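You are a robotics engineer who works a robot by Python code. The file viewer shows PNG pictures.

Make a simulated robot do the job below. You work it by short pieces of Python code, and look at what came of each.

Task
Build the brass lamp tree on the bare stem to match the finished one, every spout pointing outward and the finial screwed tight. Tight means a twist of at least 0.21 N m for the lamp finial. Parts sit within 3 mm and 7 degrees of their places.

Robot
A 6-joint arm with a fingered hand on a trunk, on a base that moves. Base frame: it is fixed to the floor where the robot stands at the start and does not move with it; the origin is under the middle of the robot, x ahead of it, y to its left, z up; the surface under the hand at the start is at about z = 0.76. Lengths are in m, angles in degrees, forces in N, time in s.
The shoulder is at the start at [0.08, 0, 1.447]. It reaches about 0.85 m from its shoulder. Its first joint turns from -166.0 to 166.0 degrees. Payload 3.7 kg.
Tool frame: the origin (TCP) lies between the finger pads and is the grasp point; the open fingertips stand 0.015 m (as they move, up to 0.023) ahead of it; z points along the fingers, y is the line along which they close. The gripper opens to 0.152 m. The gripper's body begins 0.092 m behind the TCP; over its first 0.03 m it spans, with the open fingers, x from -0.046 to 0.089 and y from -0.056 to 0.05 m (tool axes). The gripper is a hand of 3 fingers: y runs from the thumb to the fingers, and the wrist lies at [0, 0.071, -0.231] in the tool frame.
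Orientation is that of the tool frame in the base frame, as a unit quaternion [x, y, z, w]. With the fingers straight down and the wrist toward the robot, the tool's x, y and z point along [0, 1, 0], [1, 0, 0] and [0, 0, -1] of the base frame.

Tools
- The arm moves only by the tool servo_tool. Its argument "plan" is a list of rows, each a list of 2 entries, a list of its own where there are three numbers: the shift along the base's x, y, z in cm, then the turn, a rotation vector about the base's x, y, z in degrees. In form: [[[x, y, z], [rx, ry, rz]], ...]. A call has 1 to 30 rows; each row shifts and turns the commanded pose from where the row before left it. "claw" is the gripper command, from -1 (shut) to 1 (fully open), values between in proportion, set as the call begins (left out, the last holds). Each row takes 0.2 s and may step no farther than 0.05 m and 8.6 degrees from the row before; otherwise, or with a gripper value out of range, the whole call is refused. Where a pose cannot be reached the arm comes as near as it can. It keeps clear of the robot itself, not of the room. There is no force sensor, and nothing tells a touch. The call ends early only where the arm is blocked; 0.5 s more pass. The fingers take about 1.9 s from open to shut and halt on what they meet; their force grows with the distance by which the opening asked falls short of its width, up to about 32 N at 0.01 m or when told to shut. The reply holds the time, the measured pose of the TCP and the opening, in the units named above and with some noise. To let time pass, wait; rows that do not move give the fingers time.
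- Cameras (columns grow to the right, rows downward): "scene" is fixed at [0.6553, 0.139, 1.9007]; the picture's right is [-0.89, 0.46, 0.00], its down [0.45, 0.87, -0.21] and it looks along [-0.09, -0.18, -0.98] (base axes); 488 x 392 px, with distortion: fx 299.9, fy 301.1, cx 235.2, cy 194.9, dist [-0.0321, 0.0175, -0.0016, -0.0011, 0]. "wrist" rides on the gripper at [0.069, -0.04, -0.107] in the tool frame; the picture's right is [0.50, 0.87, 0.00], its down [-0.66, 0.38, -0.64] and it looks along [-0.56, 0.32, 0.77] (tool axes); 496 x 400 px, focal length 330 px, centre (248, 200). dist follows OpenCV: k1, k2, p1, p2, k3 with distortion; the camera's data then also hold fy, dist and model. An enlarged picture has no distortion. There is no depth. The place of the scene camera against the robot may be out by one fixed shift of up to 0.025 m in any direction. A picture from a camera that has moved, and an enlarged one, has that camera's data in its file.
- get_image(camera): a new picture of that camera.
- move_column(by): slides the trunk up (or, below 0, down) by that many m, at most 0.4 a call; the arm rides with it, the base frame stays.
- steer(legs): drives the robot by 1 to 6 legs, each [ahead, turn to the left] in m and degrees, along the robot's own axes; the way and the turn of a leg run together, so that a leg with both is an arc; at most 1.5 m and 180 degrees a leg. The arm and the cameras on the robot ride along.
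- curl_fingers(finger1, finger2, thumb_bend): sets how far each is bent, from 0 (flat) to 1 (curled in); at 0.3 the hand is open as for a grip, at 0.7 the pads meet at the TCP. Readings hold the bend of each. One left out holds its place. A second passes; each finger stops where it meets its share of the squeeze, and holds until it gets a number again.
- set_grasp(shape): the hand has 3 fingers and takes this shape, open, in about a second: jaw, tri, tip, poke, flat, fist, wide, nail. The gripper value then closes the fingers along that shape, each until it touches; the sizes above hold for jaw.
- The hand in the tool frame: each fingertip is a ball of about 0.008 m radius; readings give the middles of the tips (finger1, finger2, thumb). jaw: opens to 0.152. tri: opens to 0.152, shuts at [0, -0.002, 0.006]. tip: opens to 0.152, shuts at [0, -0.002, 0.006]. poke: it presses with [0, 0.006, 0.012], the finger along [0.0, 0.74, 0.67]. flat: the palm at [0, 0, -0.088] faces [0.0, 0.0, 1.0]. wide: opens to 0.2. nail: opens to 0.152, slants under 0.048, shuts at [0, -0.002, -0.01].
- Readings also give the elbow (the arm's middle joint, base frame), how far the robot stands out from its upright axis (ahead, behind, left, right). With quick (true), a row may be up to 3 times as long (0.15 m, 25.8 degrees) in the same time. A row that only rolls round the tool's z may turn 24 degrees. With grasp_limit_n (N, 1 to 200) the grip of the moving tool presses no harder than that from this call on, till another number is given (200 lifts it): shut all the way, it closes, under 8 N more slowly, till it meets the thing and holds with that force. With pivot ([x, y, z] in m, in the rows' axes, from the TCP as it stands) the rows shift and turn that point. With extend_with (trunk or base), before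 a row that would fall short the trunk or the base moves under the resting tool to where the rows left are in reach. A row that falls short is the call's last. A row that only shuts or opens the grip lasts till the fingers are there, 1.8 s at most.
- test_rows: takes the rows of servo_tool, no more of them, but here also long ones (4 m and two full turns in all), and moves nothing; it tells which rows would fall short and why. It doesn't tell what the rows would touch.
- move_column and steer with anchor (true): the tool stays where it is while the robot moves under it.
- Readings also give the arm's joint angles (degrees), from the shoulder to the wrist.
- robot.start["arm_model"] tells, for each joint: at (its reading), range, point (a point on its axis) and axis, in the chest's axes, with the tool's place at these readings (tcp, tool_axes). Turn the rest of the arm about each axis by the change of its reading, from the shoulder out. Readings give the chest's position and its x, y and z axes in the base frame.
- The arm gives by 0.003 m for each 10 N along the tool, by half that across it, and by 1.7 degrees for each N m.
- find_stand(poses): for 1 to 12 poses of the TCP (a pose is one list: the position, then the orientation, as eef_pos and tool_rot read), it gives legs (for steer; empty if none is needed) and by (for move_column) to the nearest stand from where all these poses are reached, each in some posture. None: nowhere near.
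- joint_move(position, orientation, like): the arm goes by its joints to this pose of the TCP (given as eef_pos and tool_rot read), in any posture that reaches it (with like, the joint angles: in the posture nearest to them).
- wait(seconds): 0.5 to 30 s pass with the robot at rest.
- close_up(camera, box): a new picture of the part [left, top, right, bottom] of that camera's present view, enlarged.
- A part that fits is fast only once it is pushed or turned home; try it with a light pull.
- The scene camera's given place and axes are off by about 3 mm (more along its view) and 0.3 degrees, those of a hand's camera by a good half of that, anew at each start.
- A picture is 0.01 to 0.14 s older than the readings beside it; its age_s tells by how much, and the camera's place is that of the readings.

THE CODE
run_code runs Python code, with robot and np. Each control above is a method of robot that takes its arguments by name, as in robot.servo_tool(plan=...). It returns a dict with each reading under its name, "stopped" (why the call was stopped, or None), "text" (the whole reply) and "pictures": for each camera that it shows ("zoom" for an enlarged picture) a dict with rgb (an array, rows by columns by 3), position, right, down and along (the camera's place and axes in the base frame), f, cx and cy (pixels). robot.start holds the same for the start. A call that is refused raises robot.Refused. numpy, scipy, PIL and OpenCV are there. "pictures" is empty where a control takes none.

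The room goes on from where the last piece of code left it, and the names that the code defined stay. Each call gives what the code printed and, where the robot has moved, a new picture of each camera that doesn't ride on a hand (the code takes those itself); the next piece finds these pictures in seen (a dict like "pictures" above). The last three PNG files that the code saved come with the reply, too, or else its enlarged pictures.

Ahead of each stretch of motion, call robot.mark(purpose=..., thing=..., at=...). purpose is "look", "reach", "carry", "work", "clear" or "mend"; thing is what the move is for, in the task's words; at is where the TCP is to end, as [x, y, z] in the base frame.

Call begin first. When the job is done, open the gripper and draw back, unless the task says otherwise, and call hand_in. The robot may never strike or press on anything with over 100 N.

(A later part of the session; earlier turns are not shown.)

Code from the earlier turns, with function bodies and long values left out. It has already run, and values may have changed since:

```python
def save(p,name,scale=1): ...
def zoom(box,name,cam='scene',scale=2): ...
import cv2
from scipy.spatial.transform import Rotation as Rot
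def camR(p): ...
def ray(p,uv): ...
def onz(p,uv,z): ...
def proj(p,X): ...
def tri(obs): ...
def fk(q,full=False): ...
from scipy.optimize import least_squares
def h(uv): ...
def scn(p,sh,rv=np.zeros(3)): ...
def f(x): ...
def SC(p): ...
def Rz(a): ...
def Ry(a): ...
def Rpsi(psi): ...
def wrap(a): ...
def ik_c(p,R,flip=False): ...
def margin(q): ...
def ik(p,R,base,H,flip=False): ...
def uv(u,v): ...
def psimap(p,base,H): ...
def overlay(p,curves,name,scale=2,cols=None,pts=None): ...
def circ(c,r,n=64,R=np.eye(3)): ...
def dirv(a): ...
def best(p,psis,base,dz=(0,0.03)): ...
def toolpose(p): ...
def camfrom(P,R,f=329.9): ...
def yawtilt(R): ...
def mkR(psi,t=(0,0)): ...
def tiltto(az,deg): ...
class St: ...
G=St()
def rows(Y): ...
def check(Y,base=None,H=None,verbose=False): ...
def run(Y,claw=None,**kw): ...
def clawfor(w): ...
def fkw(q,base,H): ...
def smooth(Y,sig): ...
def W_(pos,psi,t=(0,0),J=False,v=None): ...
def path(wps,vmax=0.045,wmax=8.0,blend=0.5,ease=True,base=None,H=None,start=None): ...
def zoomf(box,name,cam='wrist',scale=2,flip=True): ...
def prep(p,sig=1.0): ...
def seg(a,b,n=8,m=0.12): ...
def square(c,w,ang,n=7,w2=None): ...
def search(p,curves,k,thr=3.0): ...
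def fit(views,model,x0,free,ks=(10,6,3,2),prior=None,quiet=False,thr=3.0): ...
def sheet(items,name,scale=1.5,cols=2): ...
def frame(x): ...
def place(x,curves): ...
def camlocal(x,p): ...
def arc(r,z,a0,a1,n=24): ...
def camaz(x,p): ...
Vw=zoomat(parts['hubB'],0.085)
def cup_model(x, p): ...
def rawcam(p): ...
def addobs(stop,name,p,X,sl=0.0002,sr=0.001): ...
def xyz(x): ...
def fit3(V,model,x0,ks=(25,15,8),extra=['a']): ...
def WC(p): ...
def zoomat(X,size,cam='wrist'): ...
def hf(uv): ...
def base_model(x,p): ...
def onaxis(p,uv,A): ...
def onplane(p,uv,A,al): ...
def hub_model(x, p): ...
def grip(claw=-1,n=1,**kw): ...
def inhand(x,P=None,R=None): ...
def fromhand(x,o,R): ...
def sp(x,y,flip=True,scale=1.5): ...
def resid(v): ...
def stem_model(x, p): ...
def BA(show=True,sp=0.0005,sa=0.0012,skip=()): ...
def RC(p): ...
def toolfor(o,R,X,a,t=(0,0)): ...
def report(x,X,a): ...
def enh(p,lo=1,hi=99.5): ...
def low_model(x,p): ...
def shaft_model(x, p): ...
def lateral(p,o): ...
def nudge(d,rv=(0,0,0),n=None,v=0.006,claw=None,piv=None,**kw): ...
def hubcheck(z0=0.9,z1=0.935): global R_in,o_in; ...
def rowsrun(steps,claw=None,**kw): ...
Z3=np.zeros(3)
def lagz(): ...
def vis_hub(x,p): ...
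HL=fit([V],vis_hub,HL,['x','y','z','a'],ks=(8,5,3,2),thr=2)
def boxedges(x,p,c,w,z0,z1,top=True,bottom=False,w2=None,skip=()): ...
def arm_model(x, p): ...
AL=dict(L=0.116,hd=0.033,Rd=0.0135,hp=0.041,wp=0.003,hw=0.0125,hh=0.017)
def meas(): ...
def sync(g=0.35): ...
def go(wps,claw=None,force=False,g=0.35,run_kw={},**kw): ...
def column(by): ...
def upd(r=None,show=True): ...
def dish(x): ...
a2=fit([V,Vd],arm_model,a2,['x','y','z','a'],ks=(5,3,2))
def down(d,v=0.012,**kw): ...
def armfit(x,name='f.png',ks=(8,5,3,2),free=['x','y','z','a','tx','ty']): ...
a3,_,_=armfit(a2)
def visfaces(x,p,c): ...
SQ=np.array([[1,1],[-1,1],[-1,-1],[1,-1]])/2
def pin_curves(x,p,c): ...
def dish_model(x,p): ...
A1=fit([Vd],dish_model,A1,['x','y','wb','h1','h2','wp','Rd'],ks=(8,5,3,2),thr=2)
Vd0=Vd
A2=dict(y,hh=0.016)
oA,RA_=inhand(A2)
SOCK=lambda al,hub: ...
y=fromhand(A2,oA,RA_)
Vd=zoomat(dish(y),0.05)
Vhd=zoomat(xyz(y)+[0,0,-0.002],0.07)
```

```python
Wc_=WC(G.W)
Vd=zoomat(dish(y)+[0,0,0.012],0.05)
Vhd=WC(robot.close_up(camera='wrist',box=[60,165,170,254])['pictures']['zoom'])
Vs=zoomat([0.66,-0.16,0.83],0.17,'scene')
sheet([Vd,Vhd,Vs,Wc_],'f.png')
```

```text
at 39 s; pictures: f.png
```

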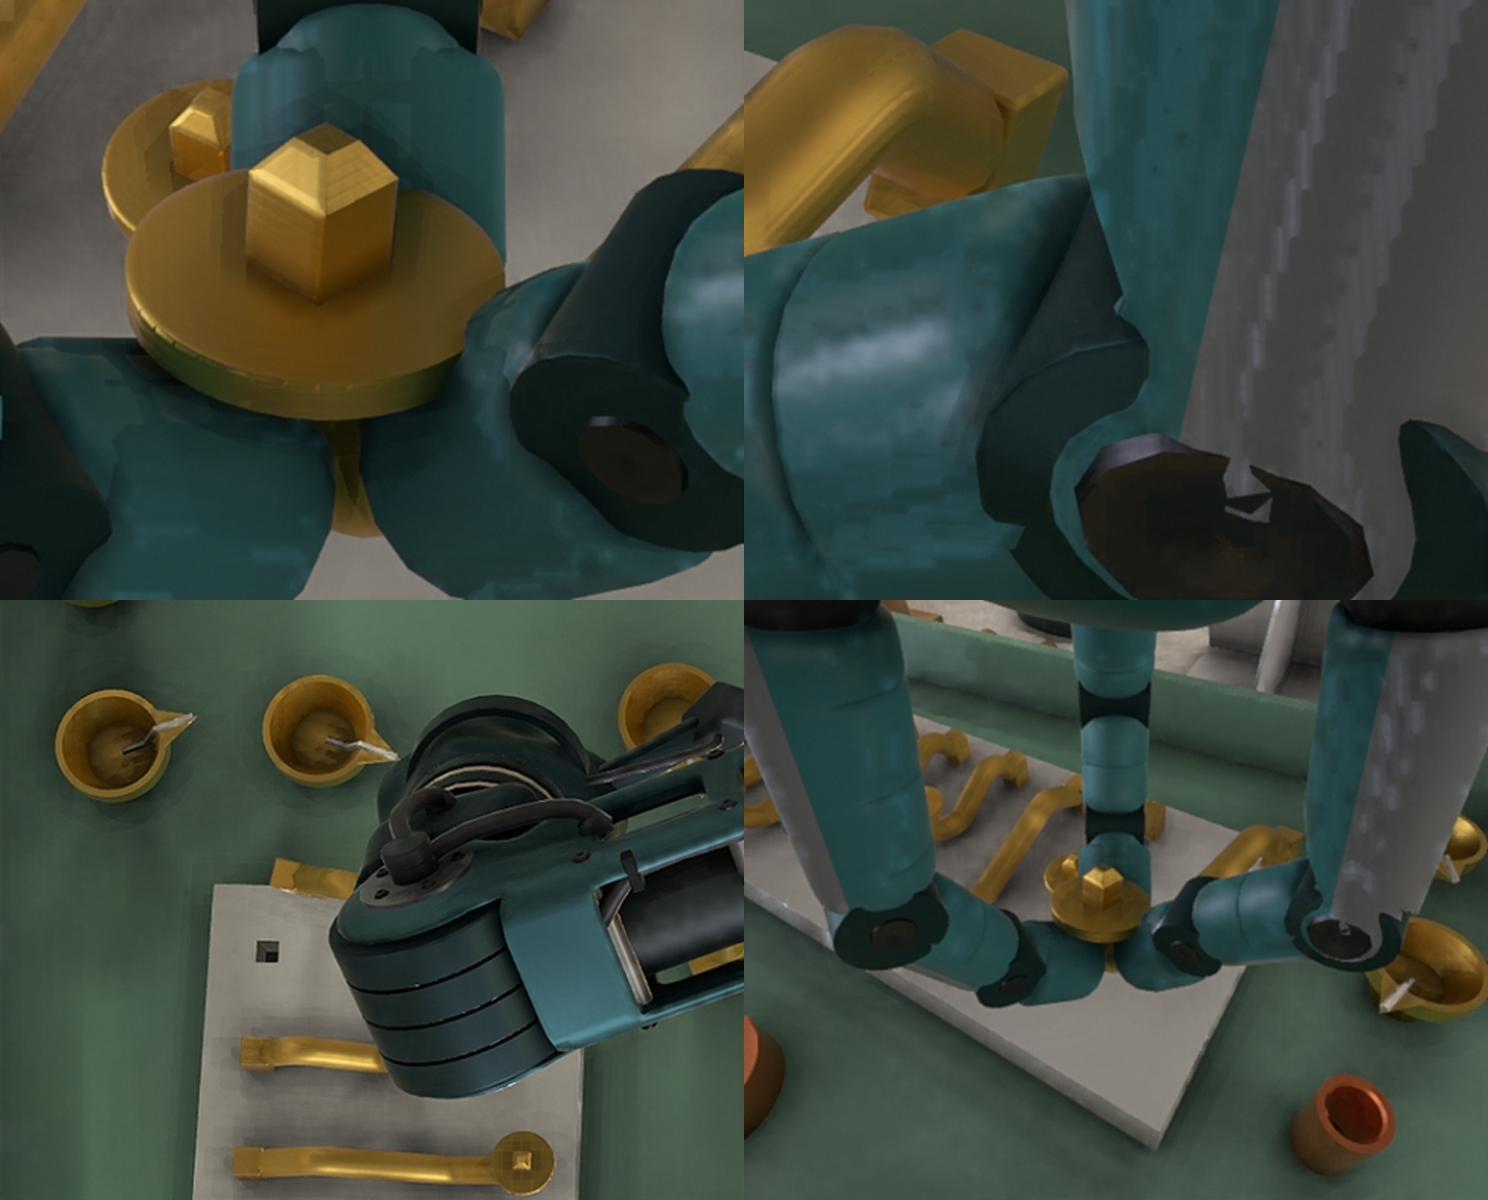

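```python
def pnp(x0,obs,free=('x','y','z','a','tx','ty')):
    sc_=np.array([1e-3 if n not in('a','tx','ty') else 1 for n in free])
    def mk(v): y=dict(x0);y.update({n:x0[n]+v[i]*sc_[i] for i,n in enumerate(free)});return y
    def res(v):
        y=mk(v);return np.concatenate([(proj(p,place(y,[np.array([X],float)])[0])[0]-uv)*w for p,X,uv,w in obs])
    s=least_squares(res,np.zeros(len(free)));y=mk(s.x);print({n:round(float(y[n]),4) for n in free},s.fun.round(1));return y
L=AL['L'];hd=AL['hd']
obs=[(Vd,(L,0,hd+0.0104),sp(326,143),1),(Vd,(L+0.0035,0.0035,hd),sp(316,301),1),(Vd,(L+0.0035,0.0035,hd+0.0071),sp(323,217),1),
(Vd,(L+0.0035,-0.0035,hd+0.0071),sp(249,168),1),(Vd,(L-0.0035,0.0035,hd+0.0071),sp(398,178),1),
(Vhd,(-0.006,-0.006,0.016),sp(969,28),1),(Vhd,(-0.006,0.006,0.016),sp(1071,68),1),(Vhd,(0.006,0.006,0.016),sp(1013,113),1),(Vs,(0,0,0.016),sp(288,875,False),1)]
y=pnp(dict(y,a=140),obs)
def head_model(x,p):
    hw=x['hw'];K=SQ*hw;cs=[seg([*K[i],x['hh']],[*K[i+1],x['hh']],9) for i in (0,1,2)];vis=visfaces(x,p,np.zeros(2))
    for i in range(4):
        if vis[i]!=vis[i-1] and i in (1,2): cs.append(seg([*K[i],0],[*K[i],x['hh']],8))
    return place(x,cs)
def armv(x,p): return dish_model(x,p) if p.get('part')=='dish' else head_model(x,p)
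Vd['part']='dish'
y=fit([Vd,Vhd,Vs],armv,dict(y,held=0),['x','y','z','a','tx','ty'],ks=(4,3,2),thr=2)
oA,RA_=inhand(y);print('dish in tool',G.R.T@(dish(y)-G.P),'head',xyz(y),'tilt about own x,y',Rot.from_matrix(Rz(-y['a'])@frame(y)[1]).as_rotvec(degrees=True))
sheet([(Vd,armv(y,Vd)),(Vhd,armv(y,Vhd)),(Vs,armv(y,Vs))],'f.png',scale=1.1,cols=3)
```

```text
{'x': 0.6869, 'y': -0.1873, 'z': 0.8096, 'a': 137.8183, 'tx': 5.5032, 'ty': 14.509} [-1.   5.9  1.2 -2.2 -0.3 -0.4 -0.4 -1.6  1.1 -2.   4.4  1.7 -2.5 -3.8 -2.5  1.5 -4.8  2.4]
{'x': 0.6851, 'y': -0.187, 'z': 0.8111, 'a': 138.7737, 'tx': 4.4782, 'ty': 15.8237} ['56/128 med 0.17', '21/35 med 0.09', '9/35 med 0.10']
dish in tool [ 0.0007  0.0048 -0.0095] head [ 0.6851 -0.187   0.8111] tilt about own x,y [  7.0603 -14.8524   0.    ]
at 39 s; pictures: f.png
```

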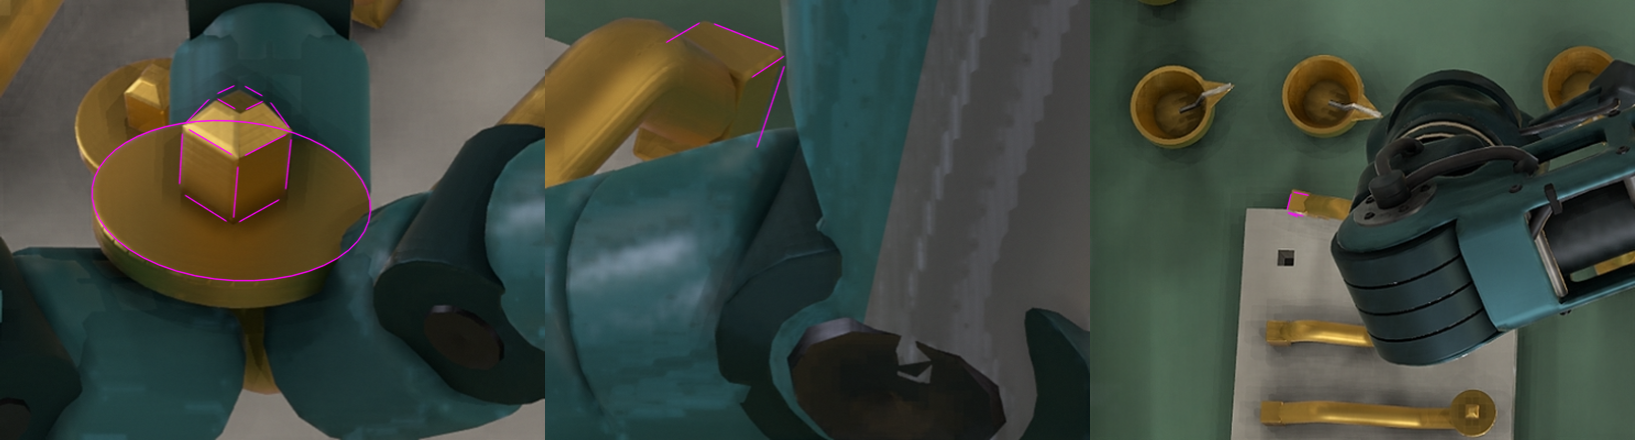

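```python
A3=y
X=np.array([0.60,-0.235,0.895])
tp=toolfor(oA,RA_,X,146);print(tp)
robot.mark(purpose='carry',thing='long lamp arm',at=[0.29,-0.34,0.885])
go([W_(G.cmd[:3]+[0,0,0.025],G.cmd[3],tp[2]*0.3),W_(*tp)],vmax=0.03,wmax=5);print(G.last['fingertips'])
def armlook(x,scene=True,name='f.png',ks=(8,5,3,2),free=['x','y','z','a','tx','ty'],model=None):
    y=fromhand(x,oA,RA_);o,R=frame(y);model=model or armv
    Vd=zoomat(dish(y)+[0,0,0.003],0.05);Vd['part']='dish';Vhd=zoomat(o+R@[0.003,0,0.004],0.06);Vs=zoomat(o+R@[0.04,0,0],0.1,'scene')
    y2=fit([Vd,Vhd],model,y,free,ks=ks,thr=2)
    o2,R2=inhand(y2);print('head in tool',o2,'change mm',((o2-oA)*1e3).round(1),'deg',Rot.from_matrix(RA_.T@R2).as_rotvec(degrees=True).round(1))
    if name: sheet([(Vd,model(y2,Vd)),(Vhd,model(y2,Vhd)),(Vs,model(y2,Vs))],name,scale=1.1,cols=3)
    return y2,(Vd,Vhd,Vs)
y,VV=armlook(A3)
```

```text
(array([ 0.5063, -0.1758,  0.9188]), np.float64(69.3311682336499), array([ -2.3604, -16.206 ]))
Traceback (most recent call last):
  File "code44", line 8, in go
    if not check(Y) and not force: raise RuntimeError('path not ok')
           ~~~~~^^^
  File "code13", line 71, in check
    Q=[ik(y[:3],mkR(y[3],y[4:]),base,H) for y in Y];m=[margin(q) for q in Q]
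       ~~^^^^^^^^^^^^^^^^^^^^^^^^^^^^^^
  File "code10", line 28, in ik
    Rb=Rz(base[2]); return ik_c(Rb.T@(np.array(p)-np.array([base[0],base[1],H])),Rb.T@R,flip)
                           ~~~~^^^^^^^^^^^^^^^^^^^^^^^^^^^^^^^^^^^^^^^^^^^^^^^^^^^^^^^^^^^^^^
  File "code10", line 15, in ik_c
    q2=be-g1-a1; q4=be+g2-a2-q2
                    ~~~~~^~~
TypeError: unsupported operand type(s) for -: 'float' and 'dict'
at 39 s; pictures: none, as the robot has not moved
```

```python
def _mkik():
    p0,R0,P0,A0=fk([0]*7,True);WT=R0.T@(P0[5]-p0);SHO=P0[1].copy()
    L1v=P0[3]-P0[1];L2v=P0[5]-P0[3];L1=np.linalg.norm(L1v);L2=np.linalg.norm(L2v)
    a1=np.degrees(np.arctan2(L1v[0],-L1v[2]));a2=np.degrees(np.arctan2(L2v[0],-L2v[2]))
    def ik_c(p,R,flip=False):
        W=p+R@WT-SHO; q1=-np.degrees(np.arctan2(W[1],W[0])); rho=np.hypot(W[0],W[1]); d=np.hypot(rho,W[2])
        if d>=L1+L2-1e-6 or d<0.15: return None
        be=np.degrees(np.arctan2(rho,-W[2]))
        g1=np.degrees(np.arccos((L1**2+d*d-L2**2)/(2*L1*d)));g2=np.degrees(np.arccos((L2**2+d*d-L1**2)/(2*L2*d)))
        q2=be-g1-a1; q4=be+g2-a2-q2
        M=(Rz(-q1)@Ry(-(q2+q4))).T@R@R0.T
        b=np.degrees(np.arccos(np.clip(M[2,2],-1,1)));a=np.degrees(np.arctan2(M[1,2],M[0,2]));c=np.degrees(np.arctan2(M[2,1],-M[2,0]))
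        q5,q6,q7=-a,-b,-c
        if flip: q5,q6,q7=wrap(q5+180),-q6,wrap(q7+180)
        return np.array([q1,q2,0,q4,q5,q6,q7])
    return ik_c
ik_c=_mkik()
print(ik(G.P,G.R,G.base,G.H),G.last['joint angles'])
def armlook(x,scene=True,name='f.png',ks=(8,5,3,2),free=['x','y','z','a','tx','ty'],model=None):
    y=fromhand(x,oA,RA_);o,R=frame(y);model=model or armv
    Vd=zoomat(dish(y)+[0,0,0.003],0.05);Vd['part']='dish';Vhd=zoomat(o+R@[0.003,0,0.004],0.06);Vs=zoomat(o+R@[0.04,0,0],0.1,'scene')
    y2=fit([Vd,Vhd],model,y,free,ks=ks,thr=2)
    o2,R2=inhand(y2);print('head in tool',o2,'change mm',((o2-oA)*1e3).round(1),'deg',Rot.from_matrix(RA_.T@R2).as_rotvec(degrees=True).round(1))
    if name: sheet([(Vd,model(y2,Vd)),(Vhd,model(y2,Vhd)),(Vs,model(y2,Vs))],name,scale=1.1,cols=3)
    return y2,(Vd,Vhd,Vs)
go([W_(G.cmd[:3]+[0,0,0.025],G.cmd[3],tp[2]*0.3),W_(*tp)],vmax=0.03,wmax=5);print(G.last['fingertips'])
y,VV=armlook(A3)
```

```text
[  7.8894  18.3708   0.      63.6615 -37.4069 -96.2937 -69.7173] [8.0, 18.0, 0.0, 64.6, -37.5, -96.6, -70.3]
rows 7 min margin 16.9 end margin 32.2 max joint step 12.0 max tilt 16.4
t=41.0 P=[ 0.5046 -0.1759  0.9176] psi=69.6 tilt=[ -2.3 -16.2] w=0.0194 H=1.477 q=[25, -11, 0, 110, -36, -82, -90]
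  lag mm/deg [-2.  -0.2 -1.5] [0.29 0.07 0.01]
[[0.0101, 0.0067, 0.0028], [-0.0114, 0.0061, 0.0028], [-0.0006, -0.0091, 0.0021]]
{'x': 0.5988, 'y': -0.2353, 'z': 0.894, 'a': 145.8972, 'tx': -0.0528, 'ty': -0.0242} ['47/128 med 0.36', '6/35 med 0.04']
head in tool [-0.0985 -0.0252  0.0513] change mm [-0.4 -0.6 -0.1] deg [ 0.   0.1 -0.4]
at 41 s; pictures: scene, f.png
```

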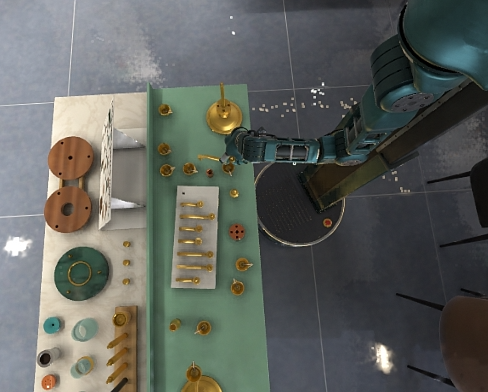

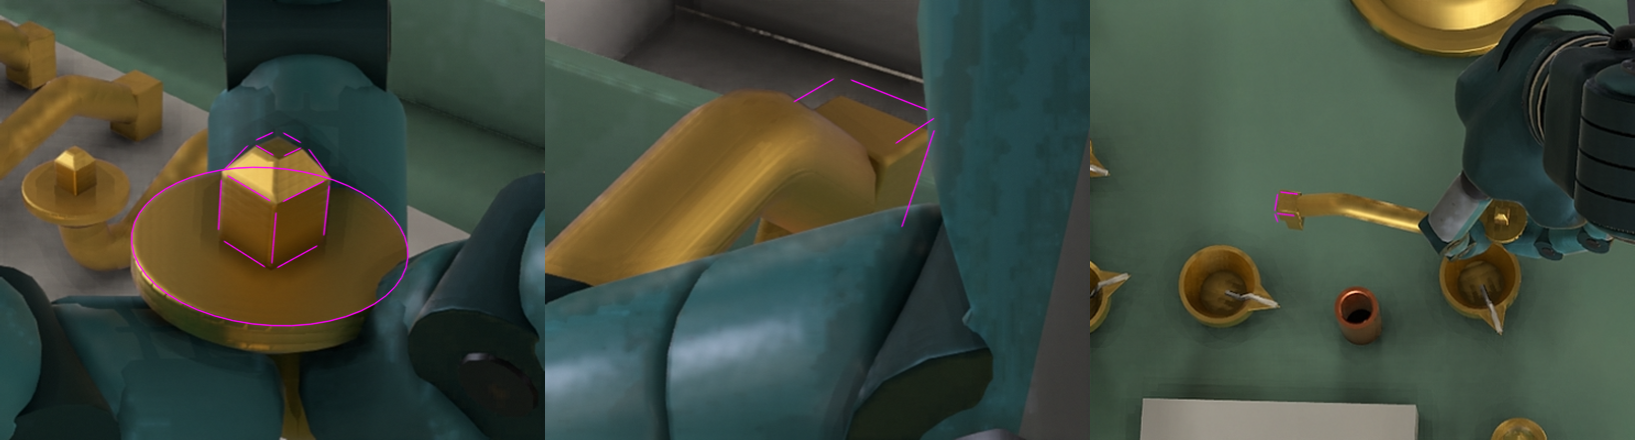

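```python
Vd,Vhd,Vs=VV
def droop(x,deg,yaw=0):
    y=dict(x);o,R=frame(x);D_=dish(x);R2=Rz(yaw)@R@Ry(-deg);o2=D_-R2@[x['L'],0,x['hd']];return setpose(y,o2,R2)
def setpose(x,p,Rw):
    y=dict(x);z=Rw[:,2];ax=np.cross([0,0,1.],z);n=np.linalg.norm(ax);rv=ax/max(n,1e-12)*np.arctan2(n,z[2]);Rv=Rot.from_rotvec(-rv).as_matrix()@Rw
    y.update(x=p[0],y=p[1],z=p[2],tx=np.degrees(rv[0]),ty=np.degrees(rv[1]),a=np.degrees(np.arctan2(Rv[1,0],Rv[0,0])));return y
def own(x): return Rot.from_matrix(Rz(-x['a'])@frame(x)[1]).as_rotvec(degrees=True)[:2].round(2)
y=fit([Vd,Vhd],armv,droop(y,1.0),['x','y','z','a','tx','ty'],ks=(10,6,4,3,2),thr=1.5);print(own(y))
ys=fit([Vs],head_model,y,['x','y'],ks=(5,3,2),thr=1.5)
def crop(p,X,half,k=None):
    """digital enlargement of a picture around the 3D point X; half = half width in px"""
    c=proj(p,X)[0];Hh,Ww=p['rgb'].shape[:2];s=Ww/(2*half)
    M=np.array([[s,0,Ww/2-0.5-s*c[0]],[0,s,Hh/2-0.5-s*c[1]]]);q={k:v for k,v in p.items() if not k.startswith('_')}
    q['rgb']=cv2.warpAffine(p['rgb'],M,(Ww,Hh),flags=cv2.INTER_CUBIC);q['f']=p['f']*s;q['cx']=s*p['cx']+M[0,2];q['cy']=s*p['cy']+M[1,2];return q
C_=enh(crop(Vs,xyz(ys)+[-0.01,0.005,0],55))
sheet([(Vd,armv(y,Vd)),(Vhd,armv(y,Vhd)),(C_,head_model(ys,C_)+place(ys,square((0,0,-0.018),0.008,0)))],'f.png',scale=1.1,cols=3)
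```

```text
{'x': 0.5978, 'y': -0.2356, 'z': 0.8921, 'a': 145.5932, 'tx': 0.3825, 'ty': 0.8079} ['53/128 med 0.22', '20/35 med 0.09']
[ 0.14 -0.88]
{'x': 0.5971, 'y': -0.2364} ['31/35 med 0.34']
at 41 s; pictures: f.png
```

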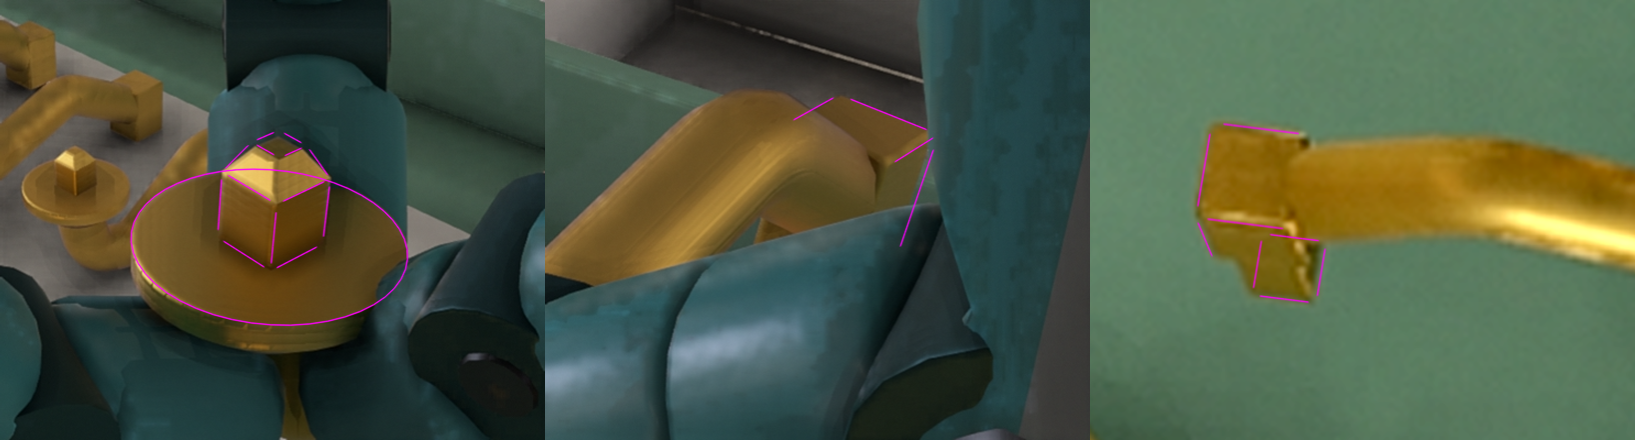

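```python
A3=y;oA,RA_=inhand(y)
AL_=HL['a']+180
Xs=SOCK(AL_,HL)
def tf(X,a): 
    p,ps,t=toolfor(oA,RA_,X,a);return p,ps,t
go([W_(*tf(Xs+np.r_[0.04*dirv(AL_-25),0.036],AL_)),W_(*tf(Xs+[0,0,0.029],AL_),v=0.015)],vmax=0.04,blend=0.4)
y,VV=armlook(A3,ks=(10,6,4,3,2),name=None);print(own(y))
Vd,Vhd,Vs=VV
Vs=zoomat(Xs+[0,0,0.02],0.1,'scene')
hs=fit([Vs],vis_hub,dict(HL,ks=[0,1]),['x','y'],ks=(3,2),thr=2)
ys=fit([Vs],head_model,y,['x','y'],ks=(5,3,2),thr=1.5);print('socket',SOCK(AL_,hs))
Vw=zoomat(xyz(HL),0.09)
C_=enh(crop(Vs,Xs+[0,0,0.015],90))
sheet([(Vhd,armv(y,Vhd)),(Vw,vis_hub(HL,Vw)),(C_,head_model(ys,C_)+place(ys,square((0,0,-0.018),0.008,0))+vis_hub(dict(hs,ks=range(4)),C_))],'f.png',scale=1.2,cols=3)
```

```text
rows 11 min margin -1.5 end margin 3.3 max joint step 14.8 max tilt 17.2
Traceback (most recent call last):
  File "code53", line 6, in <module>
    go([W_(*tf(Xs+np.r_[0.04*dirv(AL_-25),0.036],AL_)),W_(*tf(Xs+[0,0,0.029],AL_),v=0.015)],vmax=0.04,blend=0.4)
    ~~^^^^^^^^^^^^^^^^^^^^^^^^^^^^^^^^^^^^^^^^^^^^^^^^^^^^^^^^^^^^^^^^^^^^^^^^^^^^^^^^^^^^^^^^^^^^^^^^^^^^^^^^^^
  File "code44", line 8, in go
    if not check(Y) and not force: raise RuntimeError('path not ok')
                                   ^^^^^^^^^^^^^^^^^^^^^^^^^^^^^^^^^
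RuntimeError: path not ok
at 41 s; pictures: none, as the robot has not moved
```

```python
wps=[W_(*tf(Xs+np.r_[0.032*dirv(AL_-45),0.036],AL_-4)),W_(*tf(Xs+[0,0,0.029],AL_),v=0.015)]
Y=path(wps,start=G.cmd,vmax=0.04,blend=0.4);check(Y)
print([round(float(np.linalg.norm((q[:3]+mkR(q[3],q[4:])@oA)[:2]-xyz(HL)[:2])),3) for q in Y])
go(wps,vmax=0.04,blend=0.4)
y,VV=armlook(A3,ks=(10,6,4,3,2),name=None);print(own(y))
Vd,Vhd,Vs=VV
Vs=zoomat(Xs+[0,0,0.02],0.1,'scene')
hs=fit([Vs],vis_hub,dict(HL,ks=[0,1]),['x','y'],ks=(3,2),thr=2)
ys=fit([Vs],head_model,y,['x','y'],ks=(5,3,2),thr=1.5);print('socket',SOCK(AL_,hs))
Vw=zoomat(xyz(HL),0.09)
C_=enh(crop(Vs,Xs+[0,0,0.015],90))
sheet([(Vhd,armv(y,Vhd)),(Vw,vis_hub(HL,Vw)),(C_,head_model(ys,C_)+place(ys,square((0,0,-0.018),0.008,0))+vis_hub(dict(hs,ks=range(4)),C_))],'f.png',scale=1.2,cols=3)
```

```text
rows 11 min margin 3.3 end margin 3.3 max joint step 13.1 max tilt 17.2
[0.236, 0.219, 0.186, 0.153, 0.121, 0.09, 0.064, 0.048, 0.042, 0.031, 0.024, 0.02]
rows 11 min margin 3.3 end margin 3.3 max joint step 13.1 max tilt 17.2
t=43.7 P=[ 0.305  -0.3517  0.9153] psi=81.5 tilt=[  1.  -17.4] w=0.0188 H=1.477 q=[91, -2, 0, 101, 10, -60, -169]
  lag mm/deg [ 1.  -1.7  2. ] [ 0.04  0.11 -0.18]
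{'x': 0.4098, 'y': -0.3911, 'z': 0.8923, 'a': 157.3194, 'tx': 0.8562, 'ty': -0.7931} ['47/128 med 0.35', '12/35 med 0.11']
head in tool [-0.0982 -0.0257  0.0526] change mm [-1.   0.2 -0.2] deg [-0.9  0.3 -0.1]
[-1.1  0.4]
{'x': 0.4261, 'y': -0.3976} ['68/100 med 0.39']
{'x': 0.4097, 'y': -0.3904} ['23/35 med 0.09']
socket [ 0.4073 -0.3898  0.8603]
at 44 s; pictures: scene, f.png
```

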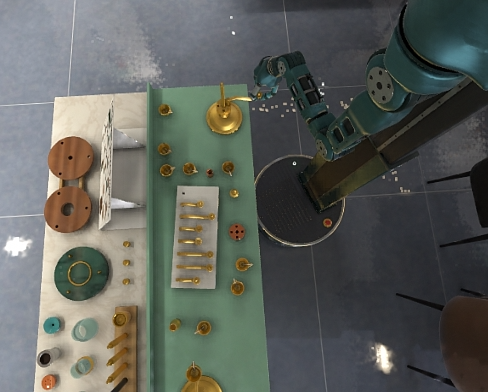

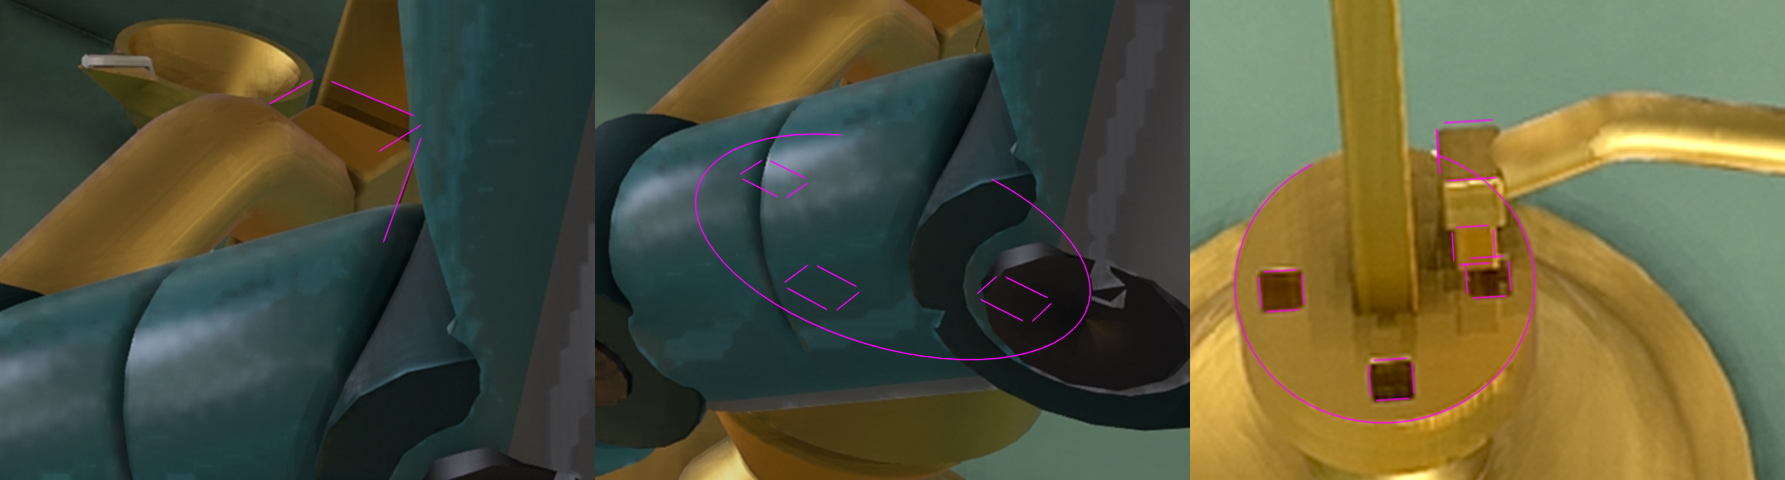

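```python
y=fit([Vd,Vhd],armv,droop(fromhand(A3,oA,RA_),1.8),['x','y','z','a','tx','ty'],ks=(5,4,3,2),thr=1.5);print(own(y))
o2,R2=inhand(y);print('change mm',((o2-oA)*1e3).round(1),'deg',Rot.from_matrix(RA_.T@R2).as_rotvec(degrees=True).round(1))
def peg_model(x,p):
    K=SQ*x['hw'];cs=[seg([*K[i],x['hh']],[*K[(i+1)%4],x['hh']],9) for i in (0,1,2)];vis=visfaces(x,p,np.zeros(2));Pg=SQ*x['pw']
    for i in range(4):
        j=(i+1)%4
        if vis[i] and i!=3: cs+=[seg([*K[i],0],[*K[j],0],8),seg([*Pg[i],-x['pl']],[*Pg[j],-x['pl']],6)]
        if vis[i]!=vis[i-1]:
            if i in (1,2): cs.append(seg([*K[i],0],[*K[i],x['hh']],6))
            cs.append(seg([*Pg[i],-0.007],[*Pg[i],-x['pl']],6))
    return place(x,cs)
y.update(pw=0.008,pl=0.018)
ys=fit([Vs],peg_model,y,['x','y'],ks=(4,3,2),thr=1.5);print('socket',SOCK(AL_,hs),'zmeas',meas()[2]-G.P[2],G.cmd[2]-G.P[2])
C_=enh(crop(Vs,Xs+[0,0,0.015],50))
sheet([(Vd,armv(y,Vd)),(Vhd,armv(y,Vhd)),(C_,peg_model(ys,C_)+vis_hub(dict(hs,ks=range(4)),C_))],'f.png',scale=1.2,cols=3)
```

```text
{'x': 0.4083, 'y': -0.3909, 'z': 0.8893, 'a': 157.4198, 'tx': 1.195, 'ty': 0.8768} ['51/128 med 0.16', '14/35 med 0.27']
[-0.77 -1.27]
change mm [ 1.3 -0.   2.2] deg [-0.6 -1.4 -0. ]
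{'x': 0.4093, 'y': -0.3907} ['37/59 med 0.32']
socket [ 0.4073 -0.3898  0.8603] zmeas -0.00032147230110068925 -0.00158921711995752
at 44 s; pictures: f.png
```

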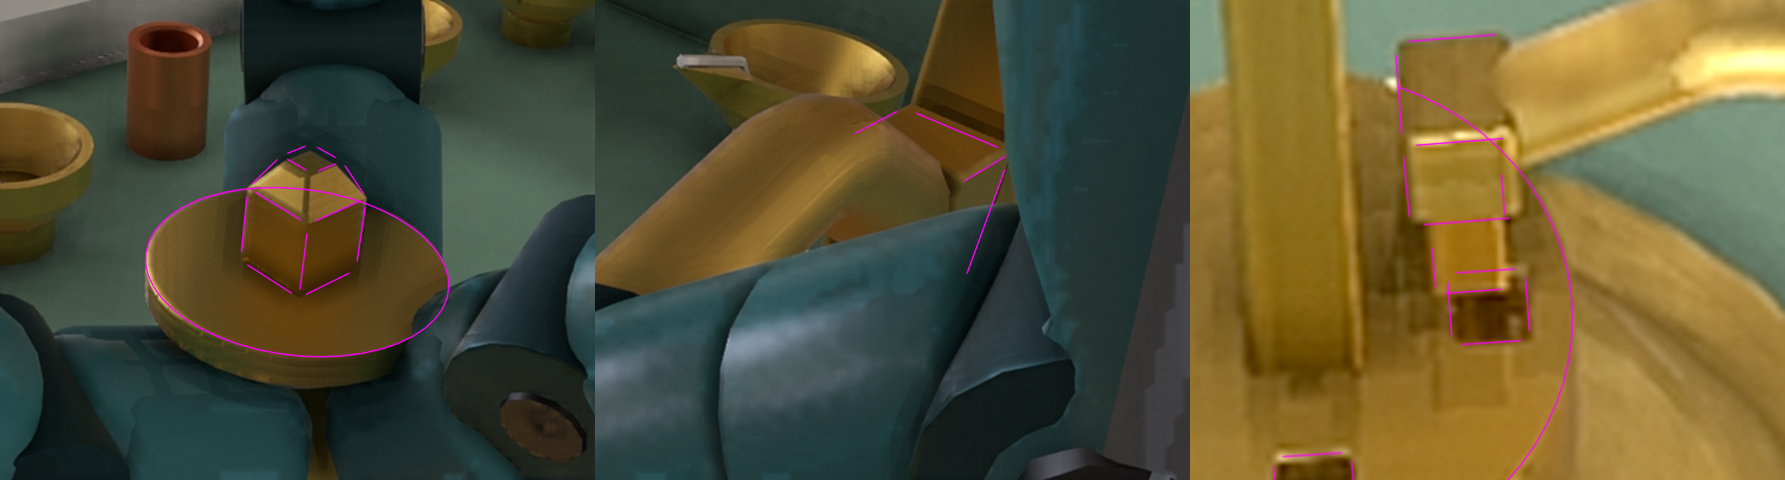

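```python
def relmove(now,X,a,extra_pitch=0,rollgain=1.0):
    """tool shift and turn that bring the held part from its measured pose to X, upright at yaw a"""
    o,R=frame(now);t=own(now);Rt=Rz(a)@Rot.from_rotvec([t[0]*(1-rollgain),extra_pitch,0],degrees=True).as_matrix()
    dR=Rt@R.T;arm=G.R@oA;d=(np.array(X)-o)-(dR@arm-arm)
    return d,Rot.from_matrix(dR).as_rotvec(degrees=True)
A3=y;oA,RA_=inhand(y)
now=dict(y,x=0.4091,y=-0.3906,z=0.8888)
d,rv=relmove(now,SOCK(AL_,hs)+[0,0,0.026],AL_,extra_pitch=0.5,rollgain=0.6);print(d,rv)
rowsrun([(d,rv),([0,0,-0.004],Z3),([0,0,-0.004],Z3),([0,0,-0.004],Z3),([0,0,-0.003],Z3)])
def pegcheck(al,hub,guess_droop=0.0,ks_=[0,1]):
    global oA,RA_,A3
    y=droop(fromhand(A3,oA,RA_),guess_droop);o,R=frame(y)
    Vd=zoomat(dish(y)+[0,0,0.003],0.05);Vd['part']='dish';Vhd=zoomat(o+R@[0.003,0,0.004],0.06)
    y=fit([Vd,Vhd],armv,y,['x','y','z','a','tx','ty'],ks=(8,5,4,3,2),thr=1.5);print(own(y))
    o2,R2=inhand(y);print('change mm',((o2-oA)*1e3).round(1),'deg',Rot.from_matrix(RA_.T@R2).as_rotvec(degrees=True).round(1))
    Xs=SOCK(al,hub);Vs=zoomat(Xs+[0,0,0.02],0.1,'scene')
    ys=fit([Vs],head_model,y,['x','y'],ks=(4,3,2),thr=1.5);print('socket',Xs)
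    C_=enh(crop(Vs,Xs+[0,0,0.012],50))
    sheet([(Vd,armv(y,Vd)),(Vhd,armv(y,Vhd)),(C_,head_model(ys,C_)+vis_hub(dict(hub,ks=range(4)),C_))],'f.png',scale=1.2,cols=3)
    return y,ys
y,ys=pegcheck(AL_,hs,0.5)
```

```text
[-0.0024  0.0013 -0.0059] [-1.1029 -1.4566 -0.0265]
t=45.2 P=[ 0.3013 -0.3495  0.8933] psi=81.8 tilt=[  0.1 -18.5] w=0.0187 H=1.477 q=[93, -3, 0, 97, 13, -55, -172]
  cmd [  0.3015  -0.3493   0.8929  81.6182  -0.134  -18.7157] lag mm [ 0.2 -0.8  0.4]
{'x': 0.4051, 'y': -0.3898, 'z': 0.87, 'a': 157.1121, 'tx': 0.5512, 'ty': -0.3909} ['60/128 med 0.18', '10/35 med 0.08']
[-0.66  0.15]
change mm [ 0. -1. -0.] deg [-0.4  0.  -0.5]
{'x': 0.4069, 'y': -0.3905} ['28/35 med 0.08']
socket [ 0.4073 -0.3898  0.8603]
at 45 s; pictures: scene, f.png
```

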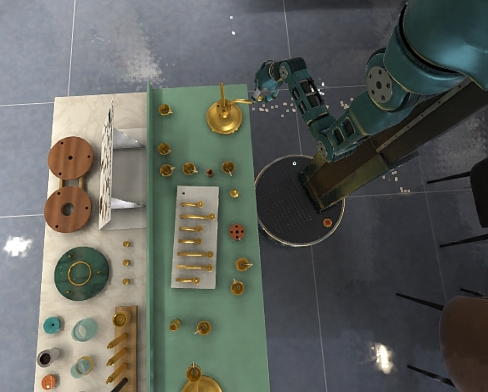

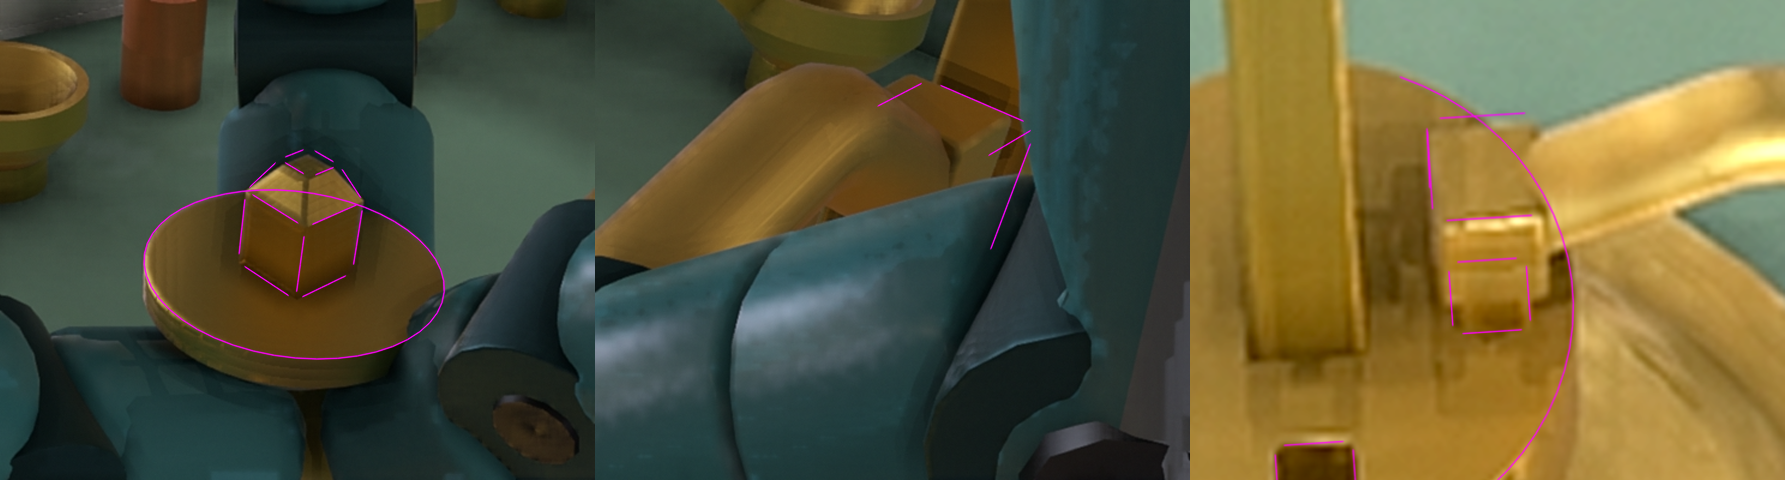

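```python
c=G.cmd.copy();print(ik(c[:3]-[0,0,0.012],mkR(c[3],c[4:]),G.base,G.H))
arm=G.R@oA;rv=np.array([0,0,-0.4]);dl=arm-Rot.from_rotvec(rv,degrees=True).apply(arm)
rowsrun([(dl+[0,0,-0.004],rv),([0,0,-0.004],Z3),([0,0,-0.0025],Z3),([0,0,-0.0015],Z3)])
y,ys=pegcheck(AL_,hs,-0.5)
```

```text
[  92.6854   -3.2093    0.       93.8684   13.972   -51.6777 -172.6409]
t=46.5 P=[ 0.3009 -0.3489  0.8832] psi=81.4 tilt=[ -0.5 -19. ] w=0.0187 H=1.475 q=[93, -4, 0, 95, 14, -52, -173]
  cmd [  0.3018  -0.3486   0.8809  81.2182  -0.2647 -18.7143] lag mm [-0.6 -0.1  1.9]
{'x': 0.4053, 'y': -0.3887, 'z': 0.8628, 'a': 157.5996, 'tx': -0.5987, 'ty': -1.5051} ['60/128 med 0.17', '20/35 med 0.13']
[-0.02  1.62]
change mm [-1.1  0.7 -1.4] deg [-0.   0.9  0.5]
{'x': 0.4067, 'y': -0.3902} ['24/35 med 0.29']
socket [ 0.4073 -0.3898  0.8603]
at 46 s; pictures: scene, f.png
```

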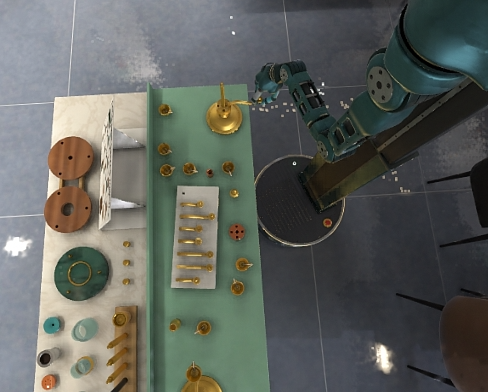

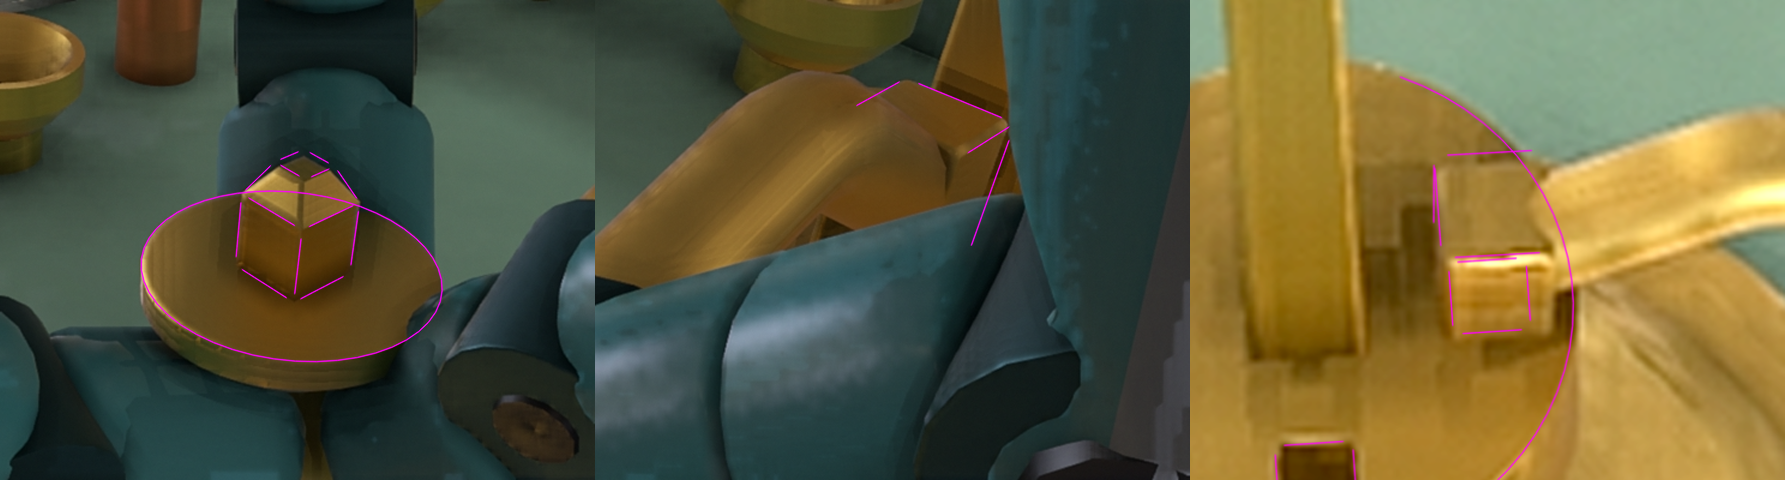

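```python
robot.mark(purpose='work',thing='long lamp arm',at=list(map(float,G.cmd[:3])))
ax=np.r_[dirv(AL_+90),0];piv=dish(y)-[0,0,0.03]-G.P
nudge([0,0,0.001],-3.5*ax,n=3,piv=piv)
y,ys=pegcheck(AL_,hs,-2.5)
```

```text
t=47.6 P=[ 0.3033 -0.3485  0.8849] psi=80.9 tilt=[  0.6 -16. ] w=0.0186 H=1.476 q=[90, -3, 0, 95, 8, -54, -168]
  cmd [  0.303   -0.3491   0.8816  81.005    1.038  -15.484 ] lag mm [-0.5  0.8  2.8]
{'x': 0.406, 'y': -0.389, 'z': 0.8617, 'a': 157.718, 'tx': -2.0963, 'ty': 0.6958} ['36/128 med 0.46', '4/35 med 0.89']
[2.2  0.15]
change mm [-1.8  0.1 -4.8] deg [2.2 2.6 0.8]
{'x': 0.4067, 'y': -0.3897} ['29/35 med 0.16']
socket [ 0.4073 -0.3898  0.8603]
at 48 s; pictures: scene, f.png
```

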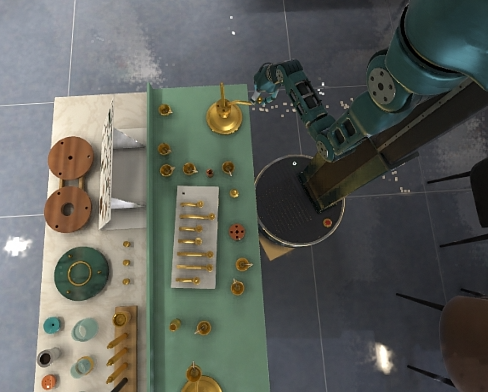

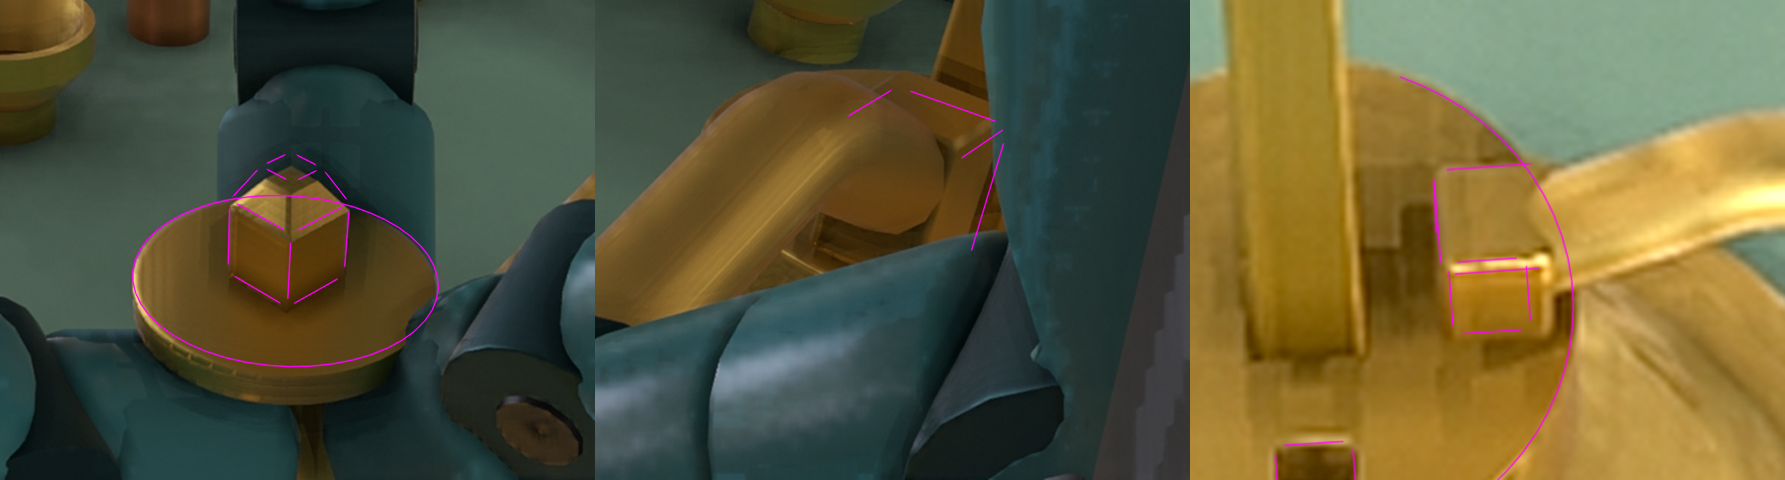

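```python
robot.mark(purpose='clear',thing='long lamp arm',at=list(map(float,G.cmd[:3])))
grip(clawfor(0.056));print(meas()-G.cmd)
y0=dict(y,x=0.4069,y=-0.3896,z=0.861,tx=0,ty=0,a=157.4)
Vhd=zoomat(xyz(y0)+[0,0,0.003],0.06);Vs=zoomat(Xs+[-0.04,0.02,0.02],0.1,'scene');Vd=zoomat(dish(y0),0.05)
sheet([(Vd,dish_model(y0,Vd)),enh(Vhd),enh(crop(Vs,Xs+[0,0,0.012],50)),WC(G.W)],'f.png')
```

```text
t=49.1 P=[ 0.3039 -0.3483  0.8819] psi=80.9 tilt=[  0.7 -15.4] w=0.0555 H=1.476 q=[90, -3, 0, 95, 8, -54, -168]
tips [[0.0307, 0.0184, 0.006], [-0.0309, 0.0186, 0.0063], [-0.0012, -0.0351, 0.0059]] bend [0.55, 0.56, 0.55]
[ 0.0005  0.0007  0.0004 -0.1436 -0.2943  0.1358]
at 49 s; pictures: scene, f.png
```

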